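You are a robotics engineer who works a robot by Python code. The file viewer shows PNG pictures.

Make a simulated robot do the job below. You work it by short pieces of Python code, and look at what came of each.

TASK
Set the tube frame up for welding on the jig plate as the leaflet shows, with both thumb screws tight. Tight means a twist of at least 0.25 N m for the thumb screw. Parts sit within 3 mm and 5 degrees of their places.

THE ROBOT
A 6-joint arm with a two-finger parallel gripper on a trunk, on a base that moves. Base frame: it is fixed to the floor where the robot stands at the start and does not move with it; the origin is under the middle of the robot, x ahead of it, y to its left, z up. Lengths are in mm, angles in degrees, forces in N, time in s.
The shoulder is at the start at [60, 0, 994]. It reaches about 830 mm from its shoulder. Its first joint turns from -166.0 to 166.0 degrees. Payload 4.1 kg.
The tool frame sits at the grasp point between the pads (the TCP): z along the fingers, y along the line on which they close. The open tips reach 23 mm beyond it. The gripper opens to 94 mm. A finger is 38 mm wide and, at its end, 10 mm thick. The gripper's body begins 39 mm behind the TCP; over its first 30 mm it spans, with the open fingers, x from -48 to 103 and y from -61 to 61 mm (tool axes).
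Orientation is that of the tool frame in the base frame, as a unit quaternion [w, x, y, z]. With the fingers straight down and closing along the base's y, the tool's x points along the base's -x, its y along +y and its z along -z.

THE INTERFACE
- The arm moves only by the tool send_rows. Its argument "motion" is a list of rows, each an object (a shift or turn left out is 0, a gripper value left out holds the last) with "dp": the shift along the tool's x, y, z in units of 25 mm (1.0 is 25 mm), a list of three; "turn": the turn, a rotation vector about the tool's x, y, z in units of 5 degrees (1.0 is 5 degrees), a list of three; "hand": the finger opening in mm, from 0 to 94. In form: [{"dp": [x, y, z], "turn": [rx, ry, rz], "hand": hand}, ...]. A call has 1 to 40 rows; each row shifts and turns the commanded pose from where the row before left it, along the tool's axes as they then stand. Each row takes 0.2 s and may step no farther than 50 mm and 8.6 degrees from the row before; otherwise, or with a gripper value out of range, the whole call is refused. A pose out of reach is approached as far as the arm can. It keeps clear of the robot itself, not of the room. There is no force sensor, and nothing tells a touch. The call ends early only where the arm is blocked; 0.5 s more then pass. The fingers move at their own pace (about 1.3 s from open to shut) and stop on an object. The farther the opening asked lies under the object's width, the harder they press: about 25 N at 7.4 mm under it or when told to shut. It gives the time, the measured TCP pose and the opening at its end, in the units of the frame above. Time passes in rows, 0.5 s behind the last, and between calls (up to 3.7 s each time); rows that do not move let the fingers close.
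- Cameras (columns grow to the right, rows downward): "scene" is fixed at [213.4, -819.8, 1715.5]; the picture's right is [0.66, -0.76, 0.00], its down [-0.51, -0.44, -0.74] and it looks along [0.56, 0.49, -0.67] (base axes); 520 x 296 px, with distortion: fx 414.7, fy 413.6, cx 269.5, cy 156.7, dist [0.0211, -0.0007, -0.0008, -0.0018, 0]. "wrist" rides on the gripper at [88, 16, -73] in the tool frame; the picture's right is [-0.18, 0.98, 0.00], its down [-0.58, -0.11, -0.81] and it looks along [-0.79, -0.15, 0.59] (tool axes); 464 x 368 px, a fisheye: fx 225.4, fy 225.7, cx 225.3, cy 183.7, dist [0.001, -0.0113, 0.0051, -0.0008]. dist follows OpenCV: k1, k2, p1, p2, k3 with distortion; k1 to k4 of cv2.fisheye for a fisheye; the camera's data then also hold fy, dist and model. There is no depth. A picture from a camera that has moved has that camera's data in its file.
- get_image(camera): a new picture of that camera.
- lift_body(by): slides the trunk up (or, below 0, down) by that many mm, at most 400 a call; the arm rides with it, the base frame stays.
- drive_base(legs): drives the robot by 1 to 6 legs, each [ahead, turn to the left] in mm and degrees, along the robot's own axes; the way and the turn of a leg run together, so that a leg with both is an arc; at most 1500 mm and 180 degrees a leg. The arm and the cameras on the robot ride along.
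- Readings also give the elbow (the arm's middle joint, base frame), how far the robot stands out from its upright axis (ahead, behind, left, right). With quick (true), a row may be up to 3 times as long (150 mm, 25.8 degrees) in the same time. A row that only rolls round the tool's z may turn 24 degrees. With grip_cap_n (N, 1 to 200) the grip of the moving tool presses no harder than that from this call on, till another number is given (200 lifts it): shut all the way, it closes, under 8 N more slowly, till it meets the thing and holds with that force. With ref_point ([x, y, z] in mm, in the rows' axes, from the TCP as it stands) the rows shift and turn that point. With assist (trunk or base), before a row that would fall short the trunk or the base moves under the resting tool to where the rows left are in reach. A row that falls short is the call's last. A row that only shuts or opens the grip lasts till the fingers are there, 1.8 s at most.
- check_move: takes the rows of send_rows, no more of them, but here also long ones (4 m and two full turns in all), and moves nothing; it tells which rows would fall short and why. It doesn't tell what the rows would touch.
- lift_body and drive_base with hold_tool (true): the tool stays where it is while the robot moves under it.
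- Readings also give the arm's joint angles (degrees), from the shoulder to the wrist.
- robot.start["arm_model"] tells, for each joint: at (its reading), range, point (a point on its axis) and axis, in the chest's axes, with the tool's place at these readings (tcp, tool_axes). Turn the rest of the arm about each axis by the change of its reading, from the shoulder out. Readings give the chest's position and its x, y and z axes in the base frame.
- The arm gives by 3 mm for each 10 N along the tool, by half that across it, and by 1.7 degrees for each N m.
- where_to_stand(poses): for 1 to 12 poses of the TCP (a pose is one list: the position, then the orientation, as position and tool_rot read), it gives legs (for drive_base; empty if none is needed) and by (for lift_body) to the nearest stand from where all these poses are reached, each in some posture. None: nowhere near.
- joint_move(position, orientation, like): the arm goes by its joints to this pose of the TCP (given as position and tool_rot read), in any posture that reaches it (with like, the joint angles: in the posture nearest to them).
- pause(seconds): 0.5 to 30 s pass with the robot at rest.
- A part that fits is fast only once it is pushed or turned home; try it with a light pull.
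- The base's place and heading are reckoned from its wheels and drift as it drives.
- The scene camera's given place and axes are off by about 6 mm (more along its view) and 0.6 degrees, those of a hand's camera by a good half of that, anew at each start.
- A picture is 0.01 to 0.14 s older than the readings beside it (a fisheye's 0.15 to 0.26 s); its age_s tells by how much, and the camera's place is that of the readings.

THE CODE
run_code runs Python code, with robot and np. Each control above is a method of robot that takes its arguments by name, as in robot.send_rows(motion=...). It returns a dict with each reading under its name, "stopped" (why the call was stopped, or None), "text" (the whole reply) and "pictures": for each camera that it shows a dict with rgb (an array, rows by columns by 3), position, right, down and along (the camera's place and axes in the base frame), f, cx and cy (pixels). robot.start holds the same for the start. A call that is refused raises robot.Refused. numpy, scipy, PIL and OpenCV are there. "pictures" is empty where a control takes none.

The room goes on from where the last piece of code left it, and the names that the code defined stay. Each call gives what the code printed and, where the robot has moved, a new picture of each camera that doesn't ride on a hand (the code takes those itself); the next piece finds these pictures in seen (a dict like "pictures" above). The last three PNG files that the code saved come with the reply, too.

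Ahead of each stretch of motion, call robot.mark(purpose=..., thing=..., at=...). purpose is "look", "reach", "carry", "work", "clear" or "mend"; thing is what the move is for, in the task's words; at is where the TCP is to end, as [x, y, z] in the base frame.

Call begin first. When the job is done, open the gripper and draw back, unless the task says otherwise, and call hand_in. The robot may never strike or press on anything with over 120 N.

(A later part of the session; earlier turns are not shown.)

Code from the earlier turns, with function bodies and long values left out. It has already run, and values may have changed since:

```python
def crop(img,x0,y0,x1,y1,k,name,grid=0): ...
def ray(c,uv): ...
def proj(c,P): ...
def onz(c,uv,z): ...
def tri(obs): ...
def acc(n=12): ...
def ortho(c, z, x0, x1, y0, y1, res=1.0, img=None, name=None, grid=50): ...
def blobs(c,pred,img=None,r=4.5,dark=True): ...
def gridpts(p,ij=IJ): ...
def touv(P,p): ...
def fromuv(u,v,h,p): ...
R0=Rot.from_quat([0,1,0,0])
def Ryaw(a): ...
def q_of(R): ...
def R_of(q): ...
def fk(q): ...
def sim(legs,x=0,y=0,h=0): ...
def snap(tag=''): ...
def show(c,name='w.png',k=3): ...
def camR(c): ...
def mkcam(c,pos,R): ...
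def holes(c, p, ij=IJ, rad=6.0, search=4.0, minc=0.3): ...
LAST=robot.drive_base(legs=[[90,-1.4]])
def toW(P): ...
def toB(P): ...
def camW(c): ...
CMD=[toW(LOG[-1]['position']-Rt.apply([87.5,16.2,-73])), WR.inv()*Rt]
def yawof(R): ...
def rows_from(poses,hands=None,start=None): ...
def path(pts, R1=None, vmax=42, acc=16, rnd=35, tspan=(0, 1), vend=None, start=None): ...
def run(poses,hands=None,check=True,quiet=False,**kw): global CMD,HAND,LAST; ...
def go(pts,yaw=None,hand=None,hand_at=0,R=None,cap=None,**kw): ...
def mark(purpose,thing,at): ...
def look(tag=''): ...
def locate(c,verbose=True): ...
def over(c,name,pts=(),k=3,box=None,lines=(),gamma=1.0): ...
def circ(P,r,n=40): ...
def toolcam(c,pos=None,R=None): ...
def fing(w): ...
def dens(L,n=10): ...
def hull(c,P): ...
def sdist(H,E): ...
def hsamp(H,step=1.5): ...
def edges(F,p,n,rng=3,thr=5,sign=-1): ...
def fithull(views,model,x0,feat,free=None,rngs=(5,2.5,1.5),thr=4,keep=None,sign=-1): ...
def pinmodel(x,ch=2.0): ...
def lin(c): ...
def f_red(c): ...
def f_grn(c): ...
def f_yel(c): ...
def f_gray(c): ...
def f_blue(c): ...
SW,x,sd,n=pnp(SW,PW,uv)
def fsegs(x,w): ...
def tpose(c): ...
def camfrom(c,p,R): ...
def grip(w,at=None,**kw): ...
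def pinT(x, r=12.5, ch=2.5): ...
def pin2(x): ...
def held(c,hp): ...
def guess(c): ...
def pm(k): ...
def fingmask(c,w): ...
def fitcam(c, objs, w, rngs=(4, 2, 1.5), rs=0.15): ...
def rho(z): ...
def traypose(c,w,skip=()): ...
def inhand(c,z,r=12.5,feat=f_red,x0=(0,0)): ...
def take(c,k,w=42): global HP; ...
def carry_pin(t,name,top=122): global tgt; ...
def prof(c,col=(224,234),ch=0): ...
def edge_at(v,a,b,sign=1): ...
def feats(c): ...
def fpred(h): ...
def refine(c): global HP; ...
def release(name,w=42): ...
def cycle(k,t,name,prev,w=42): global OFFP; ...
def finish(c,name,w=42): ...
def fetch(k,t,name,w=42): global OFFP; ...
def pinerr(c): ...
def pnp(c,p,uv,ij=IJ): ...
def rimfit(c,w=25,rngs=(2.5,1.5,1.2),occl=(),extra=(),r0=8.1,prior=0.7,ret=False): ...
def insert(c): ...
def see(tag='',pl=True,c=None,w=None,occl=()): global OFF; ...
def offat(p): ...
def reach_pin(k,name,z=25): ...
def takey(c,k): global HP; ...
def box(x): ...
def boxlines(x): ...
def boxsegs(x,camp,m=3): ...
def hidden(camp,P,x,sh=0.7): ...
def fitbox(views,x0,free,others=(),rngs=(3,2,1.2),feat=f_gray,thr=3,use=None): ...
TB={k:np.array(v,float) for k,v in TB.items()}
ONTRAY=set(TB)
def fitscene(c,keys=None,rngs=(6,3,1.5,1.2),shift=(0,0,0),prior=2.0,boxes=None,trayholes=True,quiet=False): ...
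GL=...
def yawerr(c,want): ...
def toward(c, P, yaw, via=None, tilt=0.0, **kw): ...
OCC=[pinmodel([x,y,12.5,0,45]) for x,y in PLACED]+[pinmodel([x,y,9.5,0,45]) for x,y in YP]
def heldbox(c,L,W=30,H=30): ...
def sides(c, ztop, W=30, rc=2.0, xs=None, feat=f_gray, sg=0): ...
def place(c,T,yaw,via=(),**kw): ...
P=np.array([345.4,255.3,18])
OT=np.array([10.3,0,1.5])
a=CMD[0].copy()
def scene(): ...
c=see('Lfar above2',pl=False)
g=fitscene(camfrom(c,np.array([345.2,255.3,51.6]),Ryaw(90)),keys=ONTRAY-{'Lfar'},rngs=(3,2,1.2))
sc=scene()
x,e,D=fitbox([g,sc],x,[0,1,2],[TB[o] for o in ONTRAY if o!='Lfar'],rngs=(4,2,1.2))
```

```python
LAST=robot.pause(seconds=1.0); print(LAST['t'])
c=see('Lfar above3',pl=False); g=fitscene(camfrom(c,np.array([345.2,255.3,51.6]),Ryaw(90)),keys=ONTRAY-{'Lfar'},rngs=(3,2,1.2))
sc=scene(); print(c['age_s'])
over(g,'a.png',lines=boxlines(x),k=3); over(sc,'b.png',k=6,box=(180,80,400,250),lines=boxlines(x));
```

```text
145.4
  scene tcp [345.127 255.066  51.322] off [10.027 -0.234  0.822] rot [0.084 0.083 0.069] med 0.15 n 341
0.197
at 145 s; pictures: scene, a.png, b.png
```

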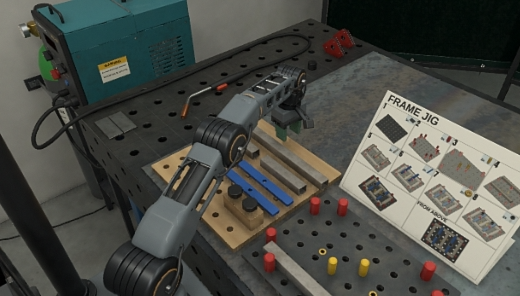

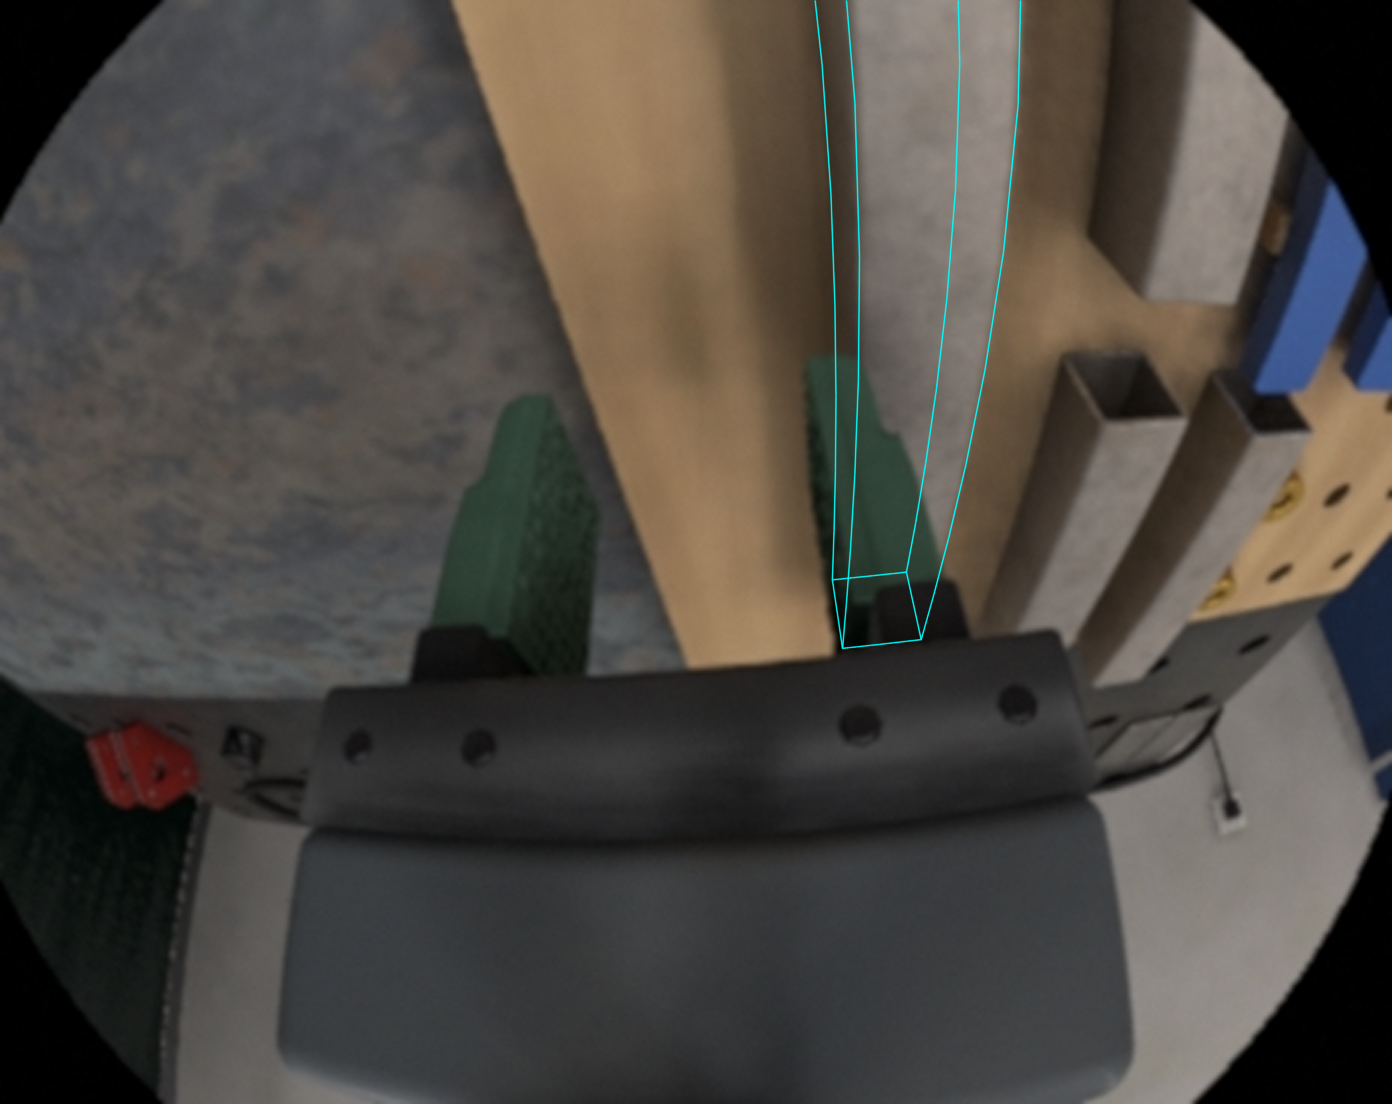

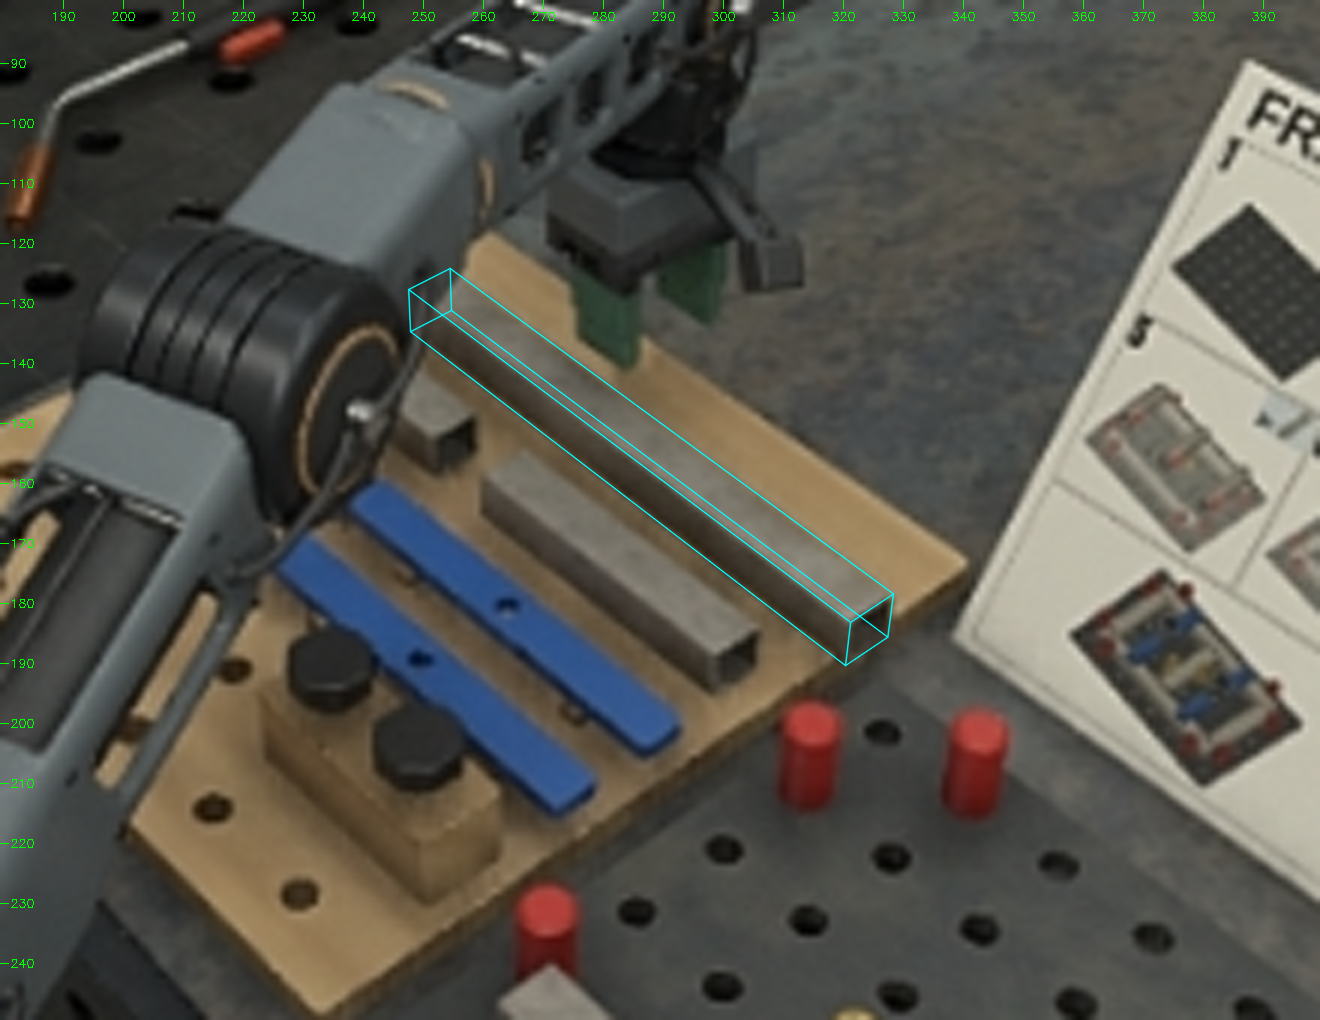

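```python
def yend(v,b):
    y=b.copy(); y[3:7]=[b[3],28.3,-13,15.7]
    y,e,D=fitbox([v],y,[0,1],[],rngs=(2,1.2),use=lambda k:k in('tx1','tx-1','bx-1','ty-1','v-1-1','v1-1')); return y[:2]-b[:2]
for k in ('Lfar','Lnear','S1'): print(k,yend(SW,TB[k]))
x,e,D=fitbox([g,sc],x,[0,1,2],[TB[o] for o in ONTRAY if o!='Lfar'],rngs=(2,1.2)); print(x,e,yend(sc,x))
print('S1 now',yend(sc,TB['S1']))
TB['Lfar']=x
_run=run
def run(poses,hands=None,settle=True,**kw):
    if settle and not(hands is not None and hands[-1] is not None):
        poses=list(poses)+[(poses[-1][0].copy(),poses[-1][1])]; hands=None if hands is None else list(hands)+[None]
    _run(poses,hands,**kw)
mark('reach','second long tube',(x[0],x[1],17))
toward(g,(x[0],x[1],17.5),90+x[2],via=[(x[0],x[1],53)],vmax=24,acc=10,vend=7,rnd=10,tspan=(0,0.6))
c=see('Lfar at',pl=False); g=fitscene(camfrom(c,np.array([x[0],x[1],17.5]),Ryaw(90+x[2])),rngs=(5,3,1.5,1.2))
over(g,'a.png',g['e'],lines=[l for k in ONTRAY for l in boxlines(TB[k])],k=3);
```

```text
Lfar [0.53  1.077]
Lnear [ 0.33  -0.635]
S1 [-0.44  -0.833]
[294.707 210.66   -1.038 326.     28.3   -13.     15.7   320.   ] 0.14 [-0.4    0.095]
S1 now [-0.476 -0.587]
t 147.1 cmd [284.68  210.893  16.678] read-cmd [ 1.229  2.622 -0.078] rot [-0.086  0.076  0.436] grip 45.7 J [-17.4, 43.8, 0.0, 72.1, 0.0, 64.2, -72.0] [-424.0, 166.0]
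  scene tcp [295.696 209.365  21.028] off [11.016 -1.529  4.349] rot [ 0.063 -0.066  0.04 ] med 0.18 n 374
at 147 s; pictures: scene, a.png
```

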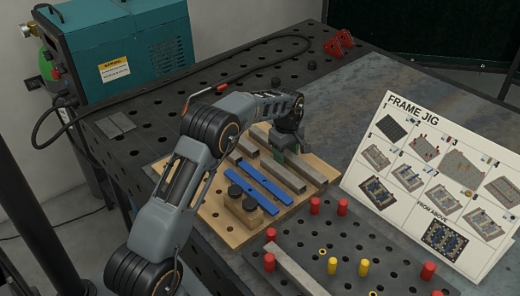

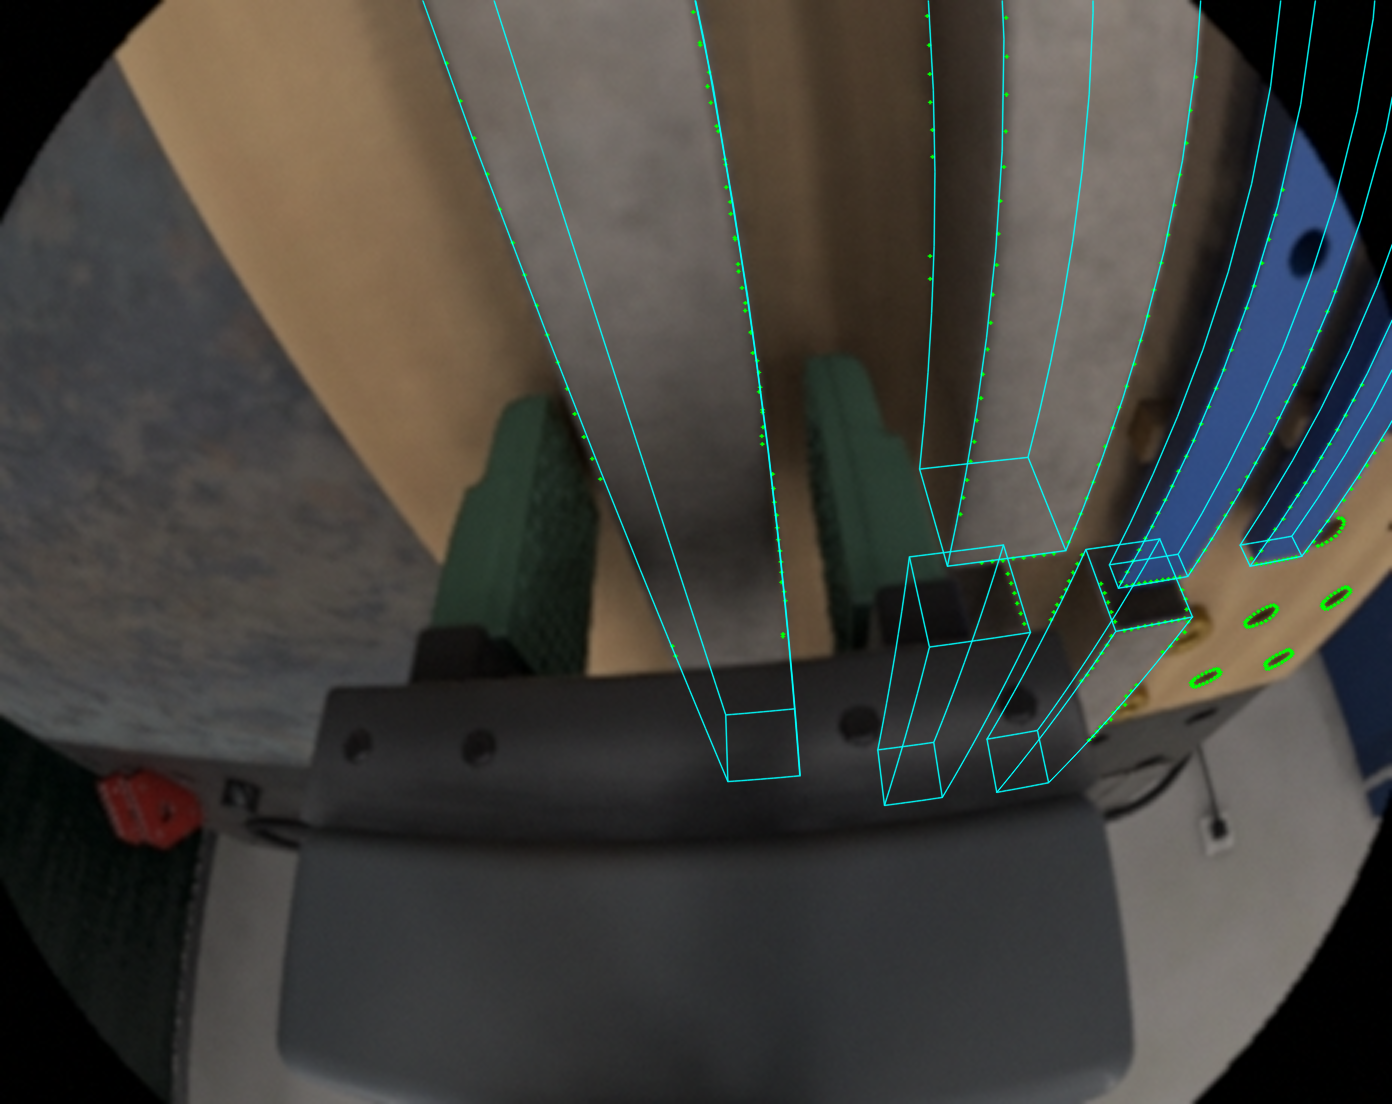

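```python
grip(0,at=CMD[0]+[-0.9,0.8,-2.0])
c=see('Lfar grip',pl=False); g=fitscene(camfrom(c,np.array([295,210,18]),Ryaw(89)),keys=ONTRAY-{'Lfar'},rngs=(4,2,1.5,1.2))
p,R=tpose(g); HP=R.inv().apply(np.array([p[0],210.9,-14.2])-p); HP[1]=0.2; print(HP,sides(g,HP[2]-30))
assert 28.5<LAST['grip_width']<31
ONTRAY.discard('Lfar')
PT={'Lnear':np.array([27.5,-175.4,0,325,28.3,0.8,29.3,320])}
OCC.append(box([27.5,-175.4,0,325,30,0,30]))
tgt=np.array([220.3,-175,0]); mark('carry','second long tube',(222,-175,31))
hov=tgt+[0,0,55]-Ryaw(90).apply(HP)-np.array([8.3,-0.8,1])
a=CMD[0].copy(); a[2]=102; b=hov.copy(); b[2]=102
go([a,b,hov],yaw=90,vmax=38,acc=10,vend=7,rnd=22)
c=see('Lfar hover',occl=OCC); print(held(c,HP)-tgt,yawerr(c,90),LAST['grip_width'],sides(c,HP[2]-30))
over(c,'a.png',c['e'],k=3);
```

```text
t 148.1 cmd [283.78  211.693  14.678] read-cmd [ 1.21   1.893 -0.378] rot [-0.076 -0.086  0.436] grip 29.9 J [-17.5, 43.7, 0.0, 72.7, 0.0, 63.7, -71.9] [-424.0, 166.0]
  scene tcp [293.974 211.096  16.34 ] off [10.194 -0.597  1.662] rot [0.003 0.03  0.125] med 0.18 n 318
[ 0.198  0.2   30.54 ] [[ 1.269  0.047 27.   ]
 [-0.665 -0.647 30.   ]]
t 152.0 cmd [ 212.2   -174.002   84.54 ] read-cmd [ 2.763 -0.223 -1.24 ] rot [0.237 0.098 0.062] grip 29.9 J [25.3, 30.4, 0.0, 82.6, 0.2, 67.2, -115.5] [-424.0, 166.0]
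Lfar hover  rim tcp [ 221.77  -176.311   86.148] off [ 9.57  -2.308  1.608] rot [0.226 0.105 0.037] bias 0.06 med 0.11 n 213
[ 1.215 -1.388 55.608] [0.226 0.105 0.037] 29.9 [[ 0.773  0.245 30.   ]
 [ 0.153  0.479 30.   ]]
at 152 s; pictures: scene, a.png
```

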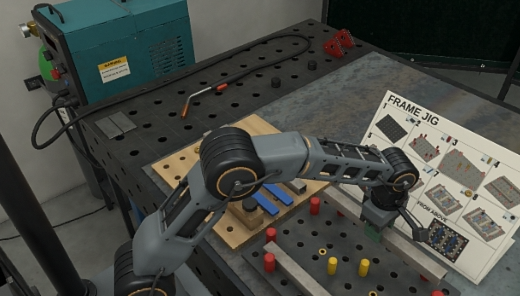

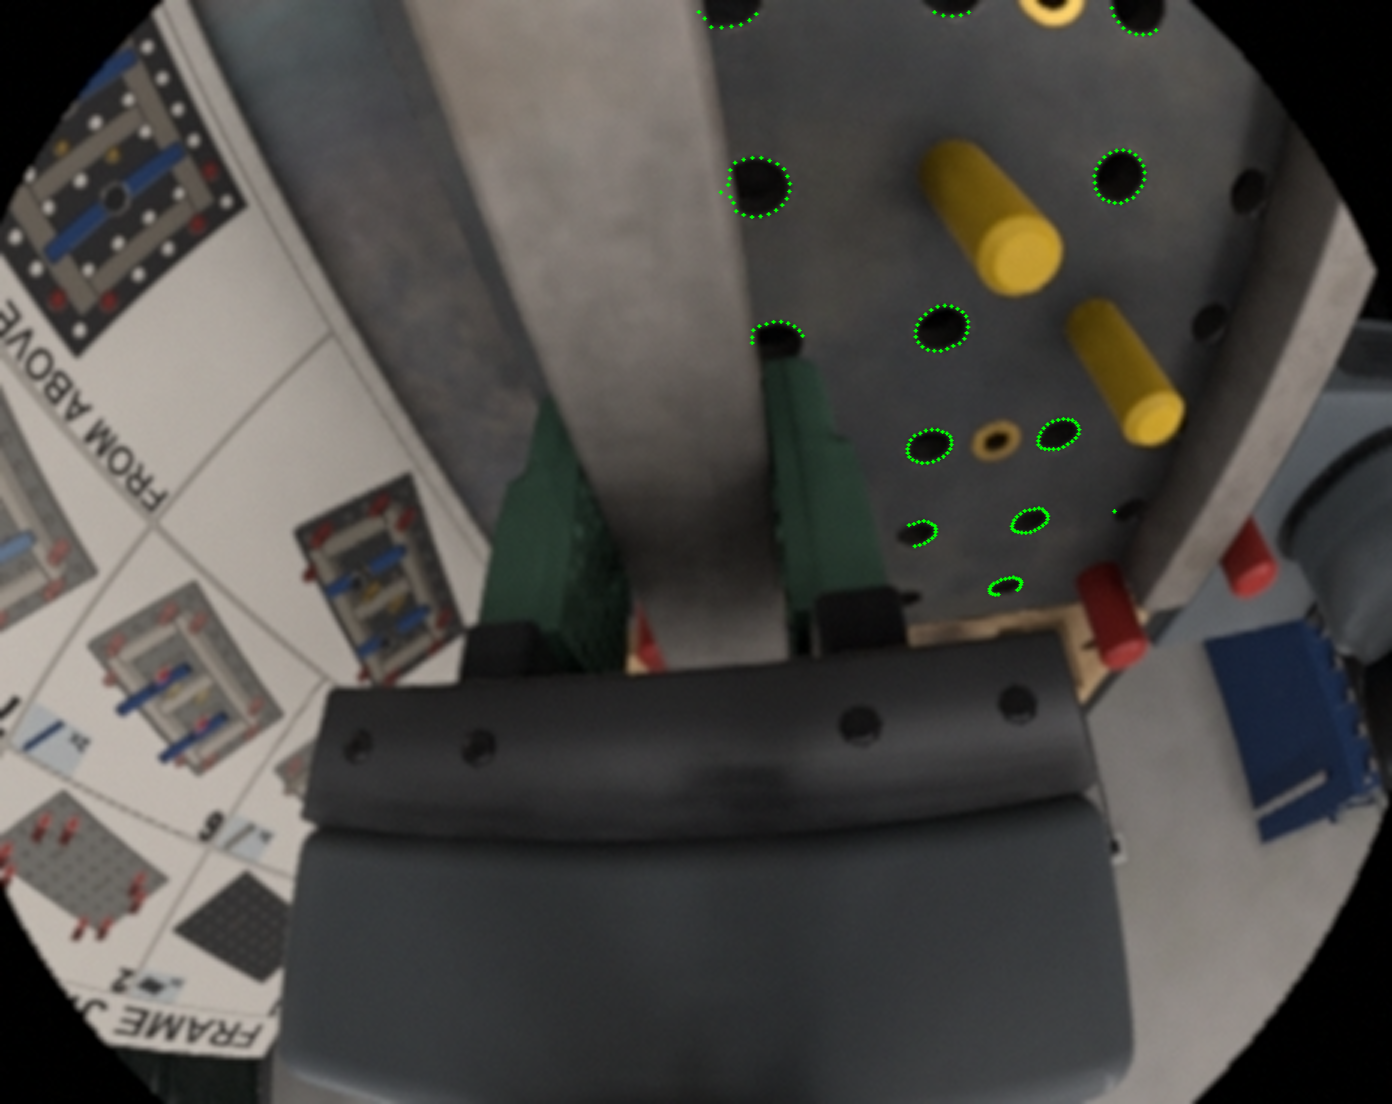

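```python
sc=scene(); h=held(c,HP)
b=np.array([h[0],h[1],0,326,28.3,h[2]+0.8,h[2]+29.3,320])
y,e,D=fitbox([sc],b,[0,1,3],[],rngs=(2,1.2)); print(h,y,e)
over(sc,'a.png',k=7,box=(300,165,470,296),lines=boxlines(b))
y,e,D=fitbox([sc,c],PT['Lnear'],[0,1,2],[],rngs=(2,1.2),use=lambda k:k[0]=='t'); print(y,e)
over(sc,'b.png',k=9,box=(240,215,360,296),lines=boxlines(PT['Lnear']));
```

```text
[ 221.515 -176.388   55.608] [ 220.44  -176.843    0.     323.919   28.3     56.408   84.908  320.   ] 0.41
[  26.478 -174.404   -0.229  325.      28.3      0.8     29.3    320.   ] 0.15
at 152 s; pictures: a.png, b.png
```

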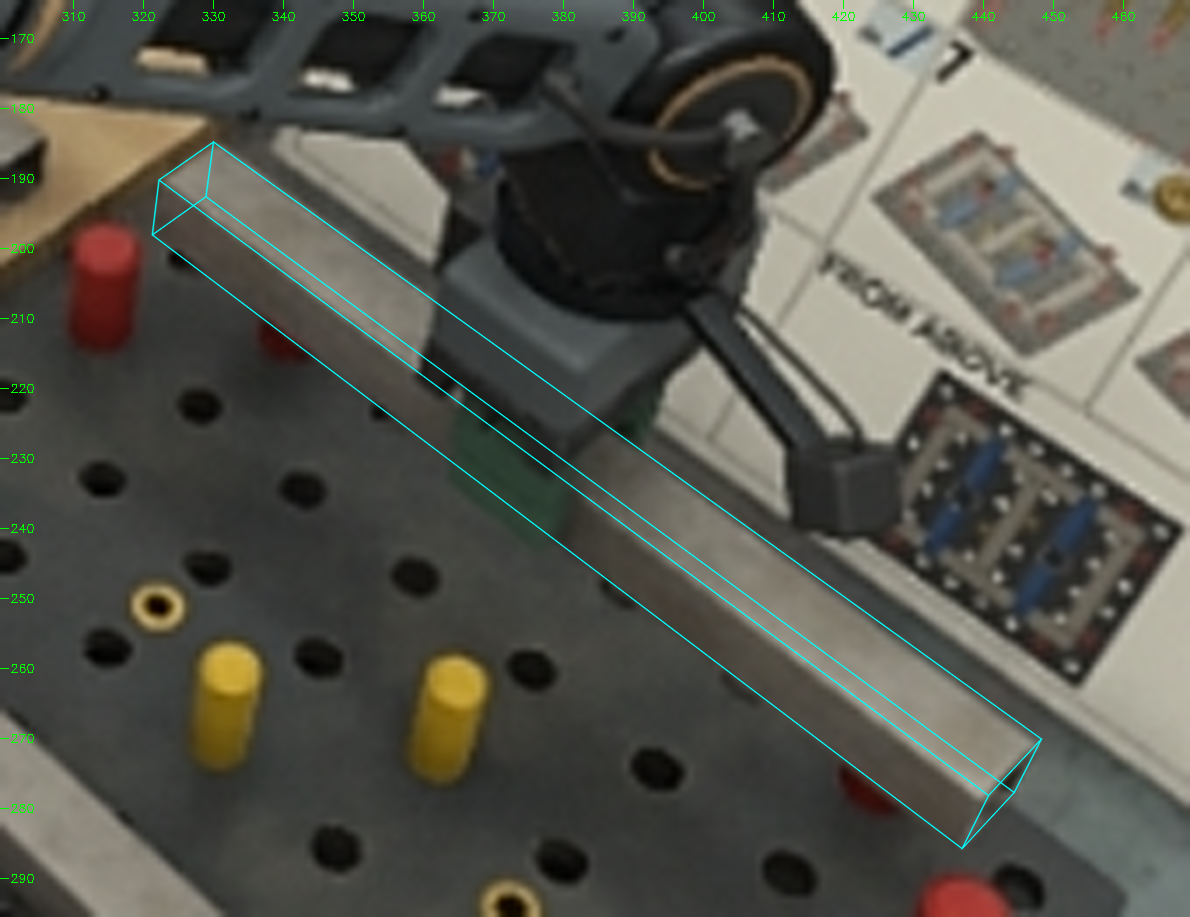

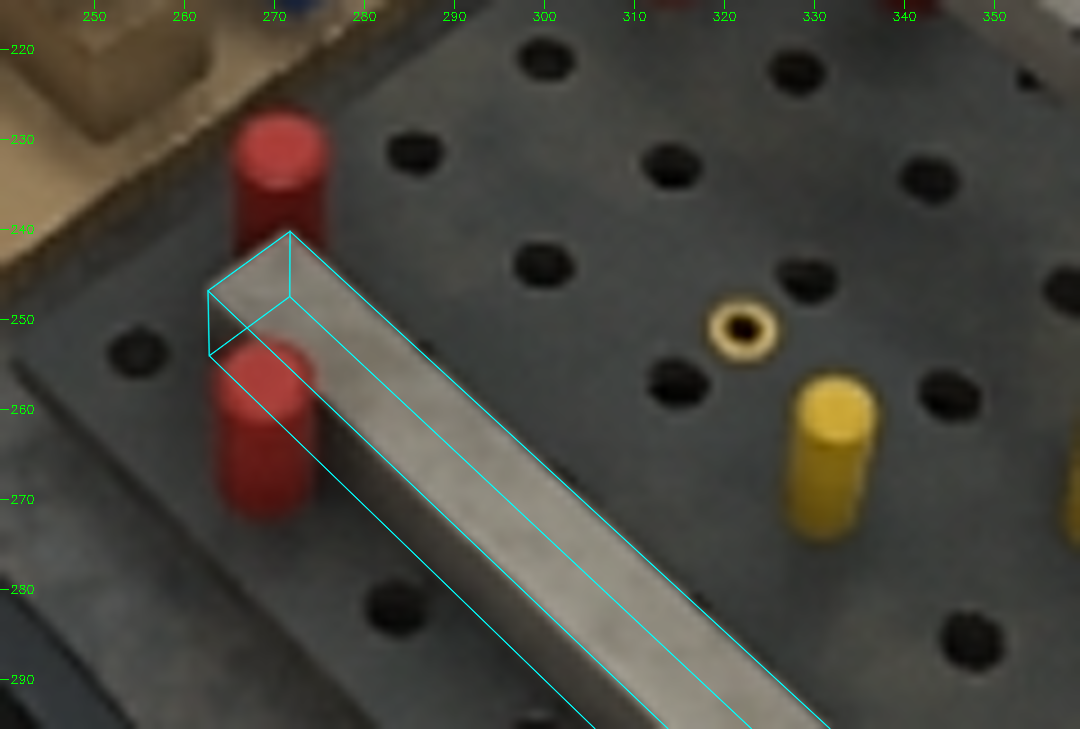

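```python
place(c,(220.7,-174.8,6),90.2,via=[(220.7,-174.8,48)],vmax=14,acc=5,vend=5,rnd=3,tspan=(0,0.3))
c=see('Lfar low',occl=OCC+[heldbox(c,325)-[0,0,50]]); e=held(c,HP); print(e,yawerr(c,90),sides(c,HP[2]-30))
assert 1<e[2]<10
d=np.array([223.9,-174.8,0])-e
run([(CMD[0]+d*f+[0,0,dz],CMD[1]) for f,dz in (([0.5,0.5,0.3],0),([0.9,1,0.55],0),([1,1,0.75],0),([1,1,1],-0.3),([1,1,1],-1.5))])
c=see('Lfar set',occl=OCC+[heldbox(c,325)+d]); print(held(c,HP),yawerr(c,90),sides(c,HP[2]-30))
```

```text
t 153.6 cmd [ 211.329 -172.293   34.932] read-cmd [ 2.307  1.717 -0.031] rot [0.237 0.098 0.384] grip 29.9 J [25.0, 33.5, 0.0, 86.6, 0.3, 60.1, -115.8] [-424.0, 166.0]
Lfar low  rim tcp [ 220.716 -173.692   35.265] off [ 9.387 -1.398  0.333] rot [0.388 0.092 0.272] bias 0.12 med 0.19 n 165
[ 220.468 -173.684    4.725] [0.388 0.091 0.436] [[ 0.739  0.234 30.   ]
 [ 0.175  0.547 30.   ]]
t 154.9 cmd [ 214.761 -173.409   28.707] read-cmd [1.872 1.643 0.794] rot [0.063 0.248 0.222] grip 29.9 J [25.0, 34.3, 0.0, 86.1, -0.1, 59.7, -115.4] [-424.0, 166.0]
Lfar set  rim tcp [ 222.964 -174.656   30.587] off [ 8.203 -1.247  1.88 ] rot [0.268 0.241 0.194] bias 0.24 med 0.24 n 171
[ 222.636 -174.712    0.047] [0.269 0.241 0.358] [[ 0.763  0.22  30.   ]
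 [ 0.168  0.559 30.   ]]
at 155 s; pictures: scene
```

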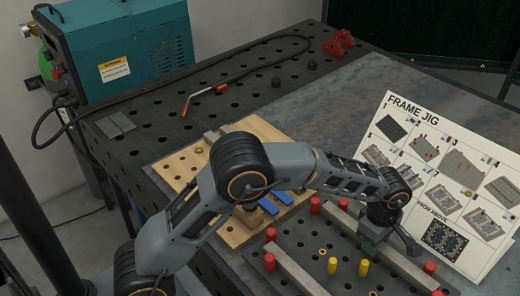

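```python
release('second long tube',44)
PT['Lfar']=np.array([222.6,-174.7,0,325,28.3,0.8,29.3,320]); OCC.append(box([222.6,-174.7,0,325,30,0,30]))
b=TB['S1']; P=np.array([b[0],b[1]-20,17.5]); mark('reach','first short tube',P); OT=np.array([10,0,1.5])
a=CMD[0].copy(); a[2]=98
go([a,np.array([P[0],P[1],98])-OT,np.array([P[0],P[1],80])-OT],yaw=90.2,vmax=46,acc=17,vend=10,rnd=25)
c=see('S1 above',pl=False); g=fitscene(camfrom(c,np.array([P[0],P[1],80]),Ryaw(90.2)),rngs=(6,3,1.5,1.2)); GL.append(g)
y,e,D=fitbox([g],b,[0,1,2,3],[],rngs=(2,1.2),use=lambda k:k[0]=='t'); print(y,e)
over(g,'a.png',g['e'],lines=[l for k in ONTRAY for l in boxlines(TB[k])],k=3); show(g,'b.png')
```

```text
t 158.5 cmd [220.884 135.9    78.5  ] read-cmd [ 1.148  2.581 -0.599] rot [0.063 0.248 0.185] grip 44.0 J [-11.1, 25.0, 0.0, 92.0, 0.0, 63.3, -79.3] [-424.0, 166.0]
  scene tcp [231.502 134.701  82.279] off [10.619 -1.199  3.779] rot [ 0.046  0.057 -0.04 ] med 0.13 n 420
[231.221 156.202  -0.833 164.918  28.385 -12.875  15.311 165.   ] 0.4
at 159 s; pictures: scene, a.png, b.png
```

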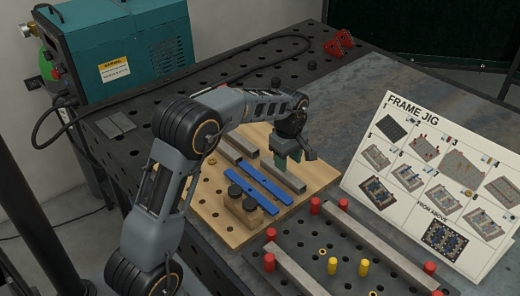

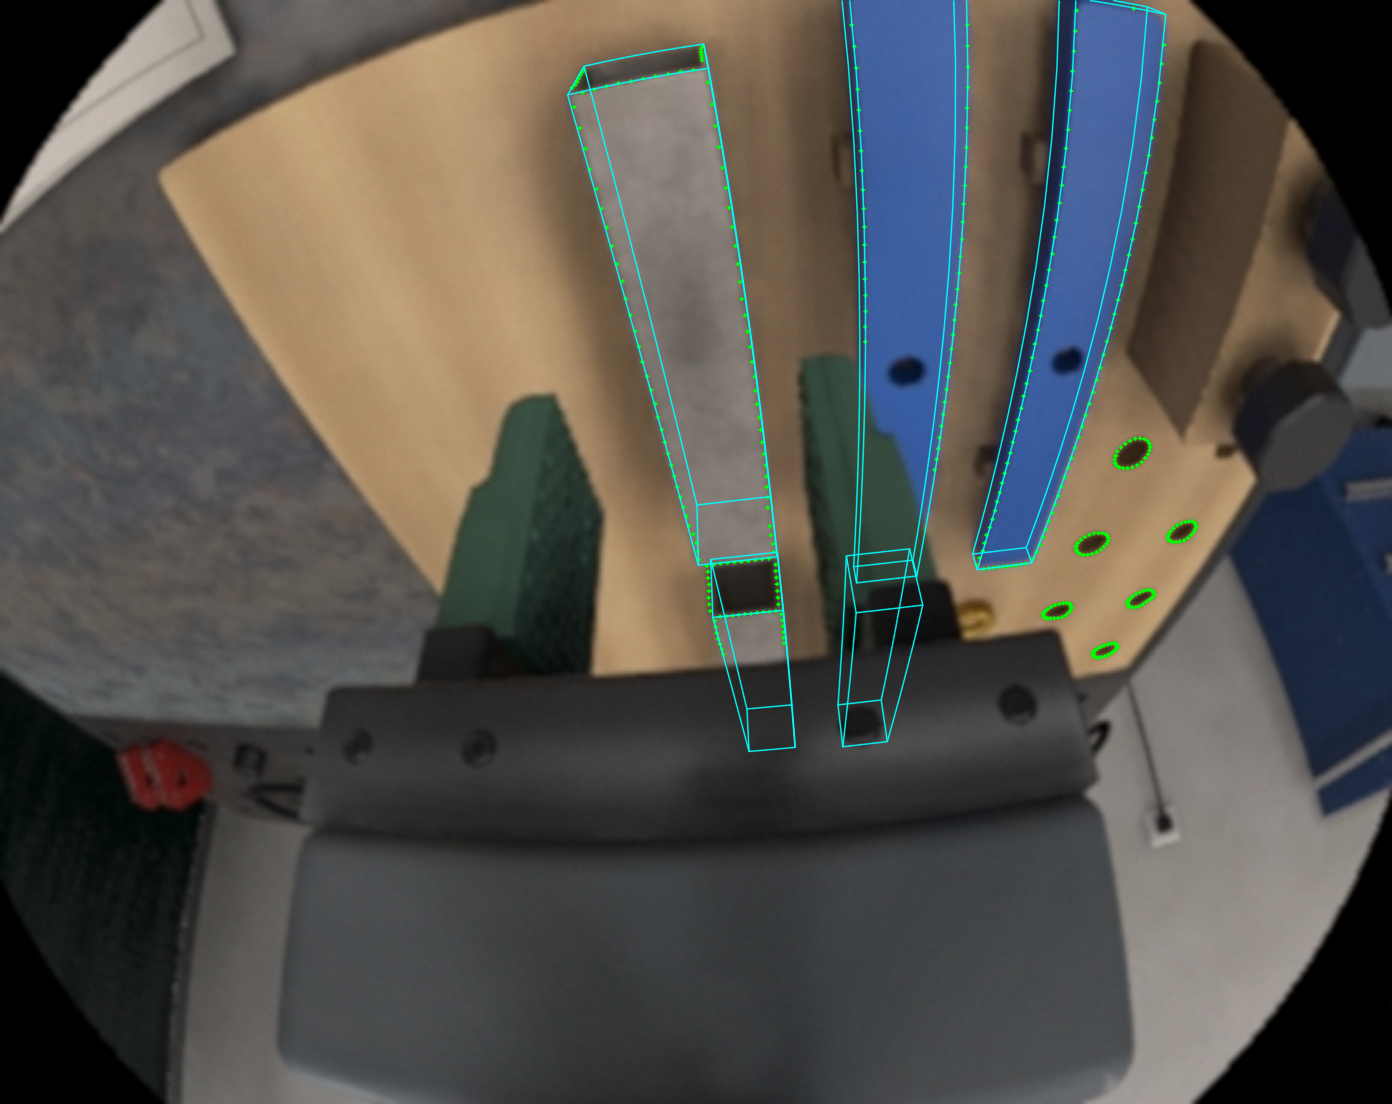

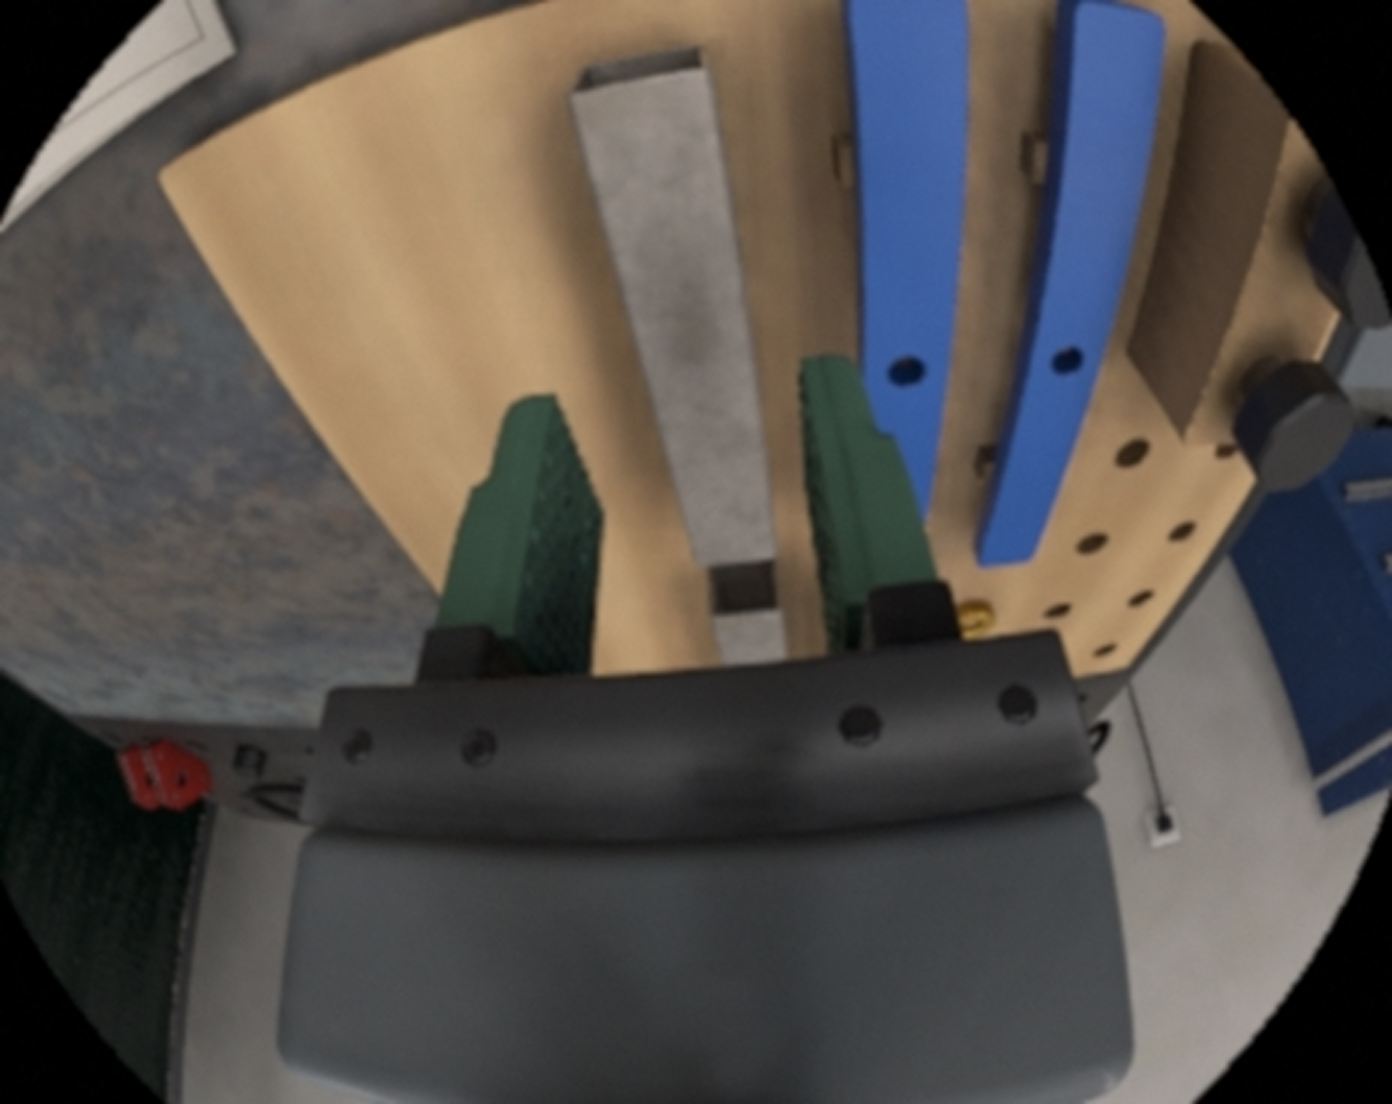

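```python
def neartop(c,ztop):
    # tool x of the top edge of the held tube's near end
    tc=toolcam(c); x=NE0
    for rng in(5,2):
        S=np.linspace((x,-10,ztop),(x,10,ztop),25); p=proj(tc,S); t=np.gradient(p,axis=0); n=np.c_[t[:,1],-t[:,0]]; n/=np.linalg.norm(n,axis=1)[:,None]
        k=((proj(tc,S+[1,0,0])-p)*n).sum(1); n*=np.sign(k)[:,None]; e,ok=edges(f_gray(c),p,n,rng,3,-1); x+=np.median((((e-p)*n).sum(1)/np.abs(k))[ok])
    return x
def take_short(g,key,offs):
    global HP,NE0
    b=TB[key]; P=np.array([b[0],b[1]-offs,17.5])
    toward(g,P-[0,0,1.0],90.25,vmax=24,acc=10,vend=7,tspan=(0,0.6))
    c=see(key+' at',pl=False); g=fitscene(camfrom(c,P,Ryaw(90.25)),rngs=(5,3,1.5,1.2)); d=P-tpose(g)[0]; d[2]=min(0,d[2]+1.5)
    assert np.abs(d).max()<4.5
    grip(0,at=CMD[0]+d*[0.8,0.8,0.7] if np.abs(d).max()>0.8 else None)
    LAST2=LAST
    c=see(key+' grip',pl=False); g=fitscene(camfrom(c,P,Ryaw(90.25)),keys=ONTRAY-{key},rngs=(4,2,1.5,1.2))
    p,R=tpose(g); HP=R.inv().apply(np.array([p[0],b[1],-14.2])-p); HP[1]=0.2; NE0=HP[0]+82
    print(HP,'near end by model',NE0,'seen',neartop(g,HP[2]-30)); assert 28.5<LAST['grip_width']<31
    ONTRAY.discard(key); return g
g=take_short(g,'S1',20); show(g,'a.png')
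```

```text
t 159.9 cmd [220.265 137.099  12.721] read-cmd [ 0.834  2.259 -1.12 ] rot [0.063 0.248 0.095] grip 44.0 J [-11.2, 30.1, 0.0, 96.5, 0.0, 53.6, -79.3] [-424.0, 166.0]
  scene tcp [229.602 136.503  14.373] off [ 9.337 -0.596  1.652] rot [ 0.04  -0.016 -0.139] med 0.16 n 311
t 161.0 cmd [221.29  136.616  12.721] read-cmd [-0.872  0.423 -1.62 ] rot [-0.012  0.162  0.095] grip 29.9 J [-11.2, 30.1, 0.0, 96.4, 0.0, 53.6, -79.3] [-424.0, 166.0]
  scene tcp [230.495 136.163  13.855] off [ 9.204 -0.454  1.134] rot [ 0.033 -0.107 -0.121] med 0.14 n 252
[-19.722   0.2    28.066] near end by model 62.2784041577348 seen 61.89522967329078
at 161 s; pictures: scene, a.png
```

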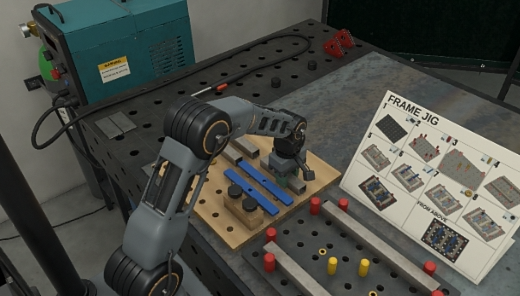

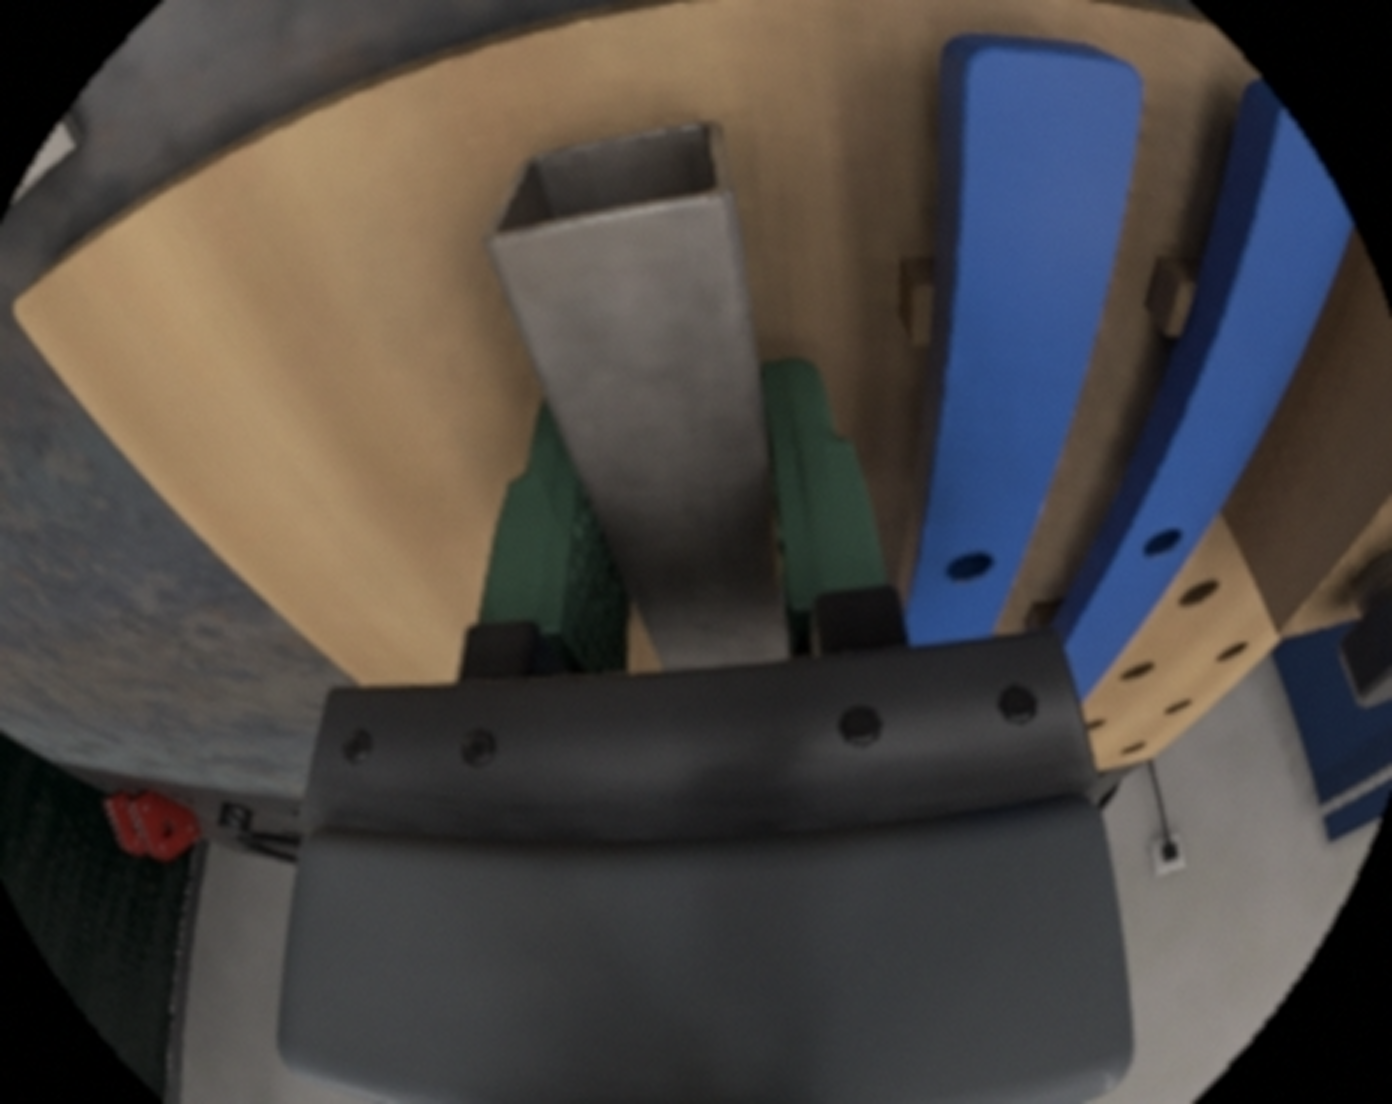

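```python
def endrect(x,zb,y0=0.2): return dens(np.array([(x,y0-15,zb-30),(x,y0+15,zb-30),(x,y0+15,zb),(x,y0-15,zb),(x,y0-15,zb-30)]))
over(toolcam(g),'b.png',k=12,box=(155,30,255,95),gamma=0.8,lines=[endrect(62.2,HP[2])]); GS1=g
def carry_short(Y,name,zb=37,top=100):
    global tgt
    tgt=np.array([125.05,Y,0]); mark('carry',name,tgt-R0.apply(HP))
    P=tgt+[0,0,zb]-R0.apply(HP); hov=P-(np.array([7.6+0.005*Y,1.3+0.003*Y,1.0]))
    a=CMD[0].copy(); a[2]=top; b=hov.copy(); b[2]=top
    go([a,b,hov+[0,0,max(0,52-zb)]],yaw=0.4,vmax=40,acc=11,vend=7,rnd=22,tspan=(0.15,0.8))
    c=see(name+' hover',occl=OCC); print(held(c,HP)-tgt,yawerr(c,0.33)); return c
c=carry_short(-320.5,'first short tube')
over(c,'a.png',c['e'],k=3)
over(toolcam(c),'c.png',k=12,box=(155,10,255,95),gamma=0.8,lines=[endrect(62.2,HP[2])]);
```

```text
t 165.1 cmd [  99.331 -321.038   79.066] read-cmd [ 2.857  0.791 -0.065] rot [0.343 0.025 0.351] grip 29.9 J [46.2, 29.8, 0.0, 84.4, 0.2, 66.1, -47.1] [-424.0, 166.0]
first short tube hover  rim tcp [ 106.49  -320.905   80.119] off [7.159 0.133 1.053] rot [0.24  0.115 0.207] bias 0.13 med 0.14 n 200
[ 1.102  0.122 52.015] [0.24  0.115 0.277]
at 165 s; pictures: scene, b.png, a.png, c.png
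```

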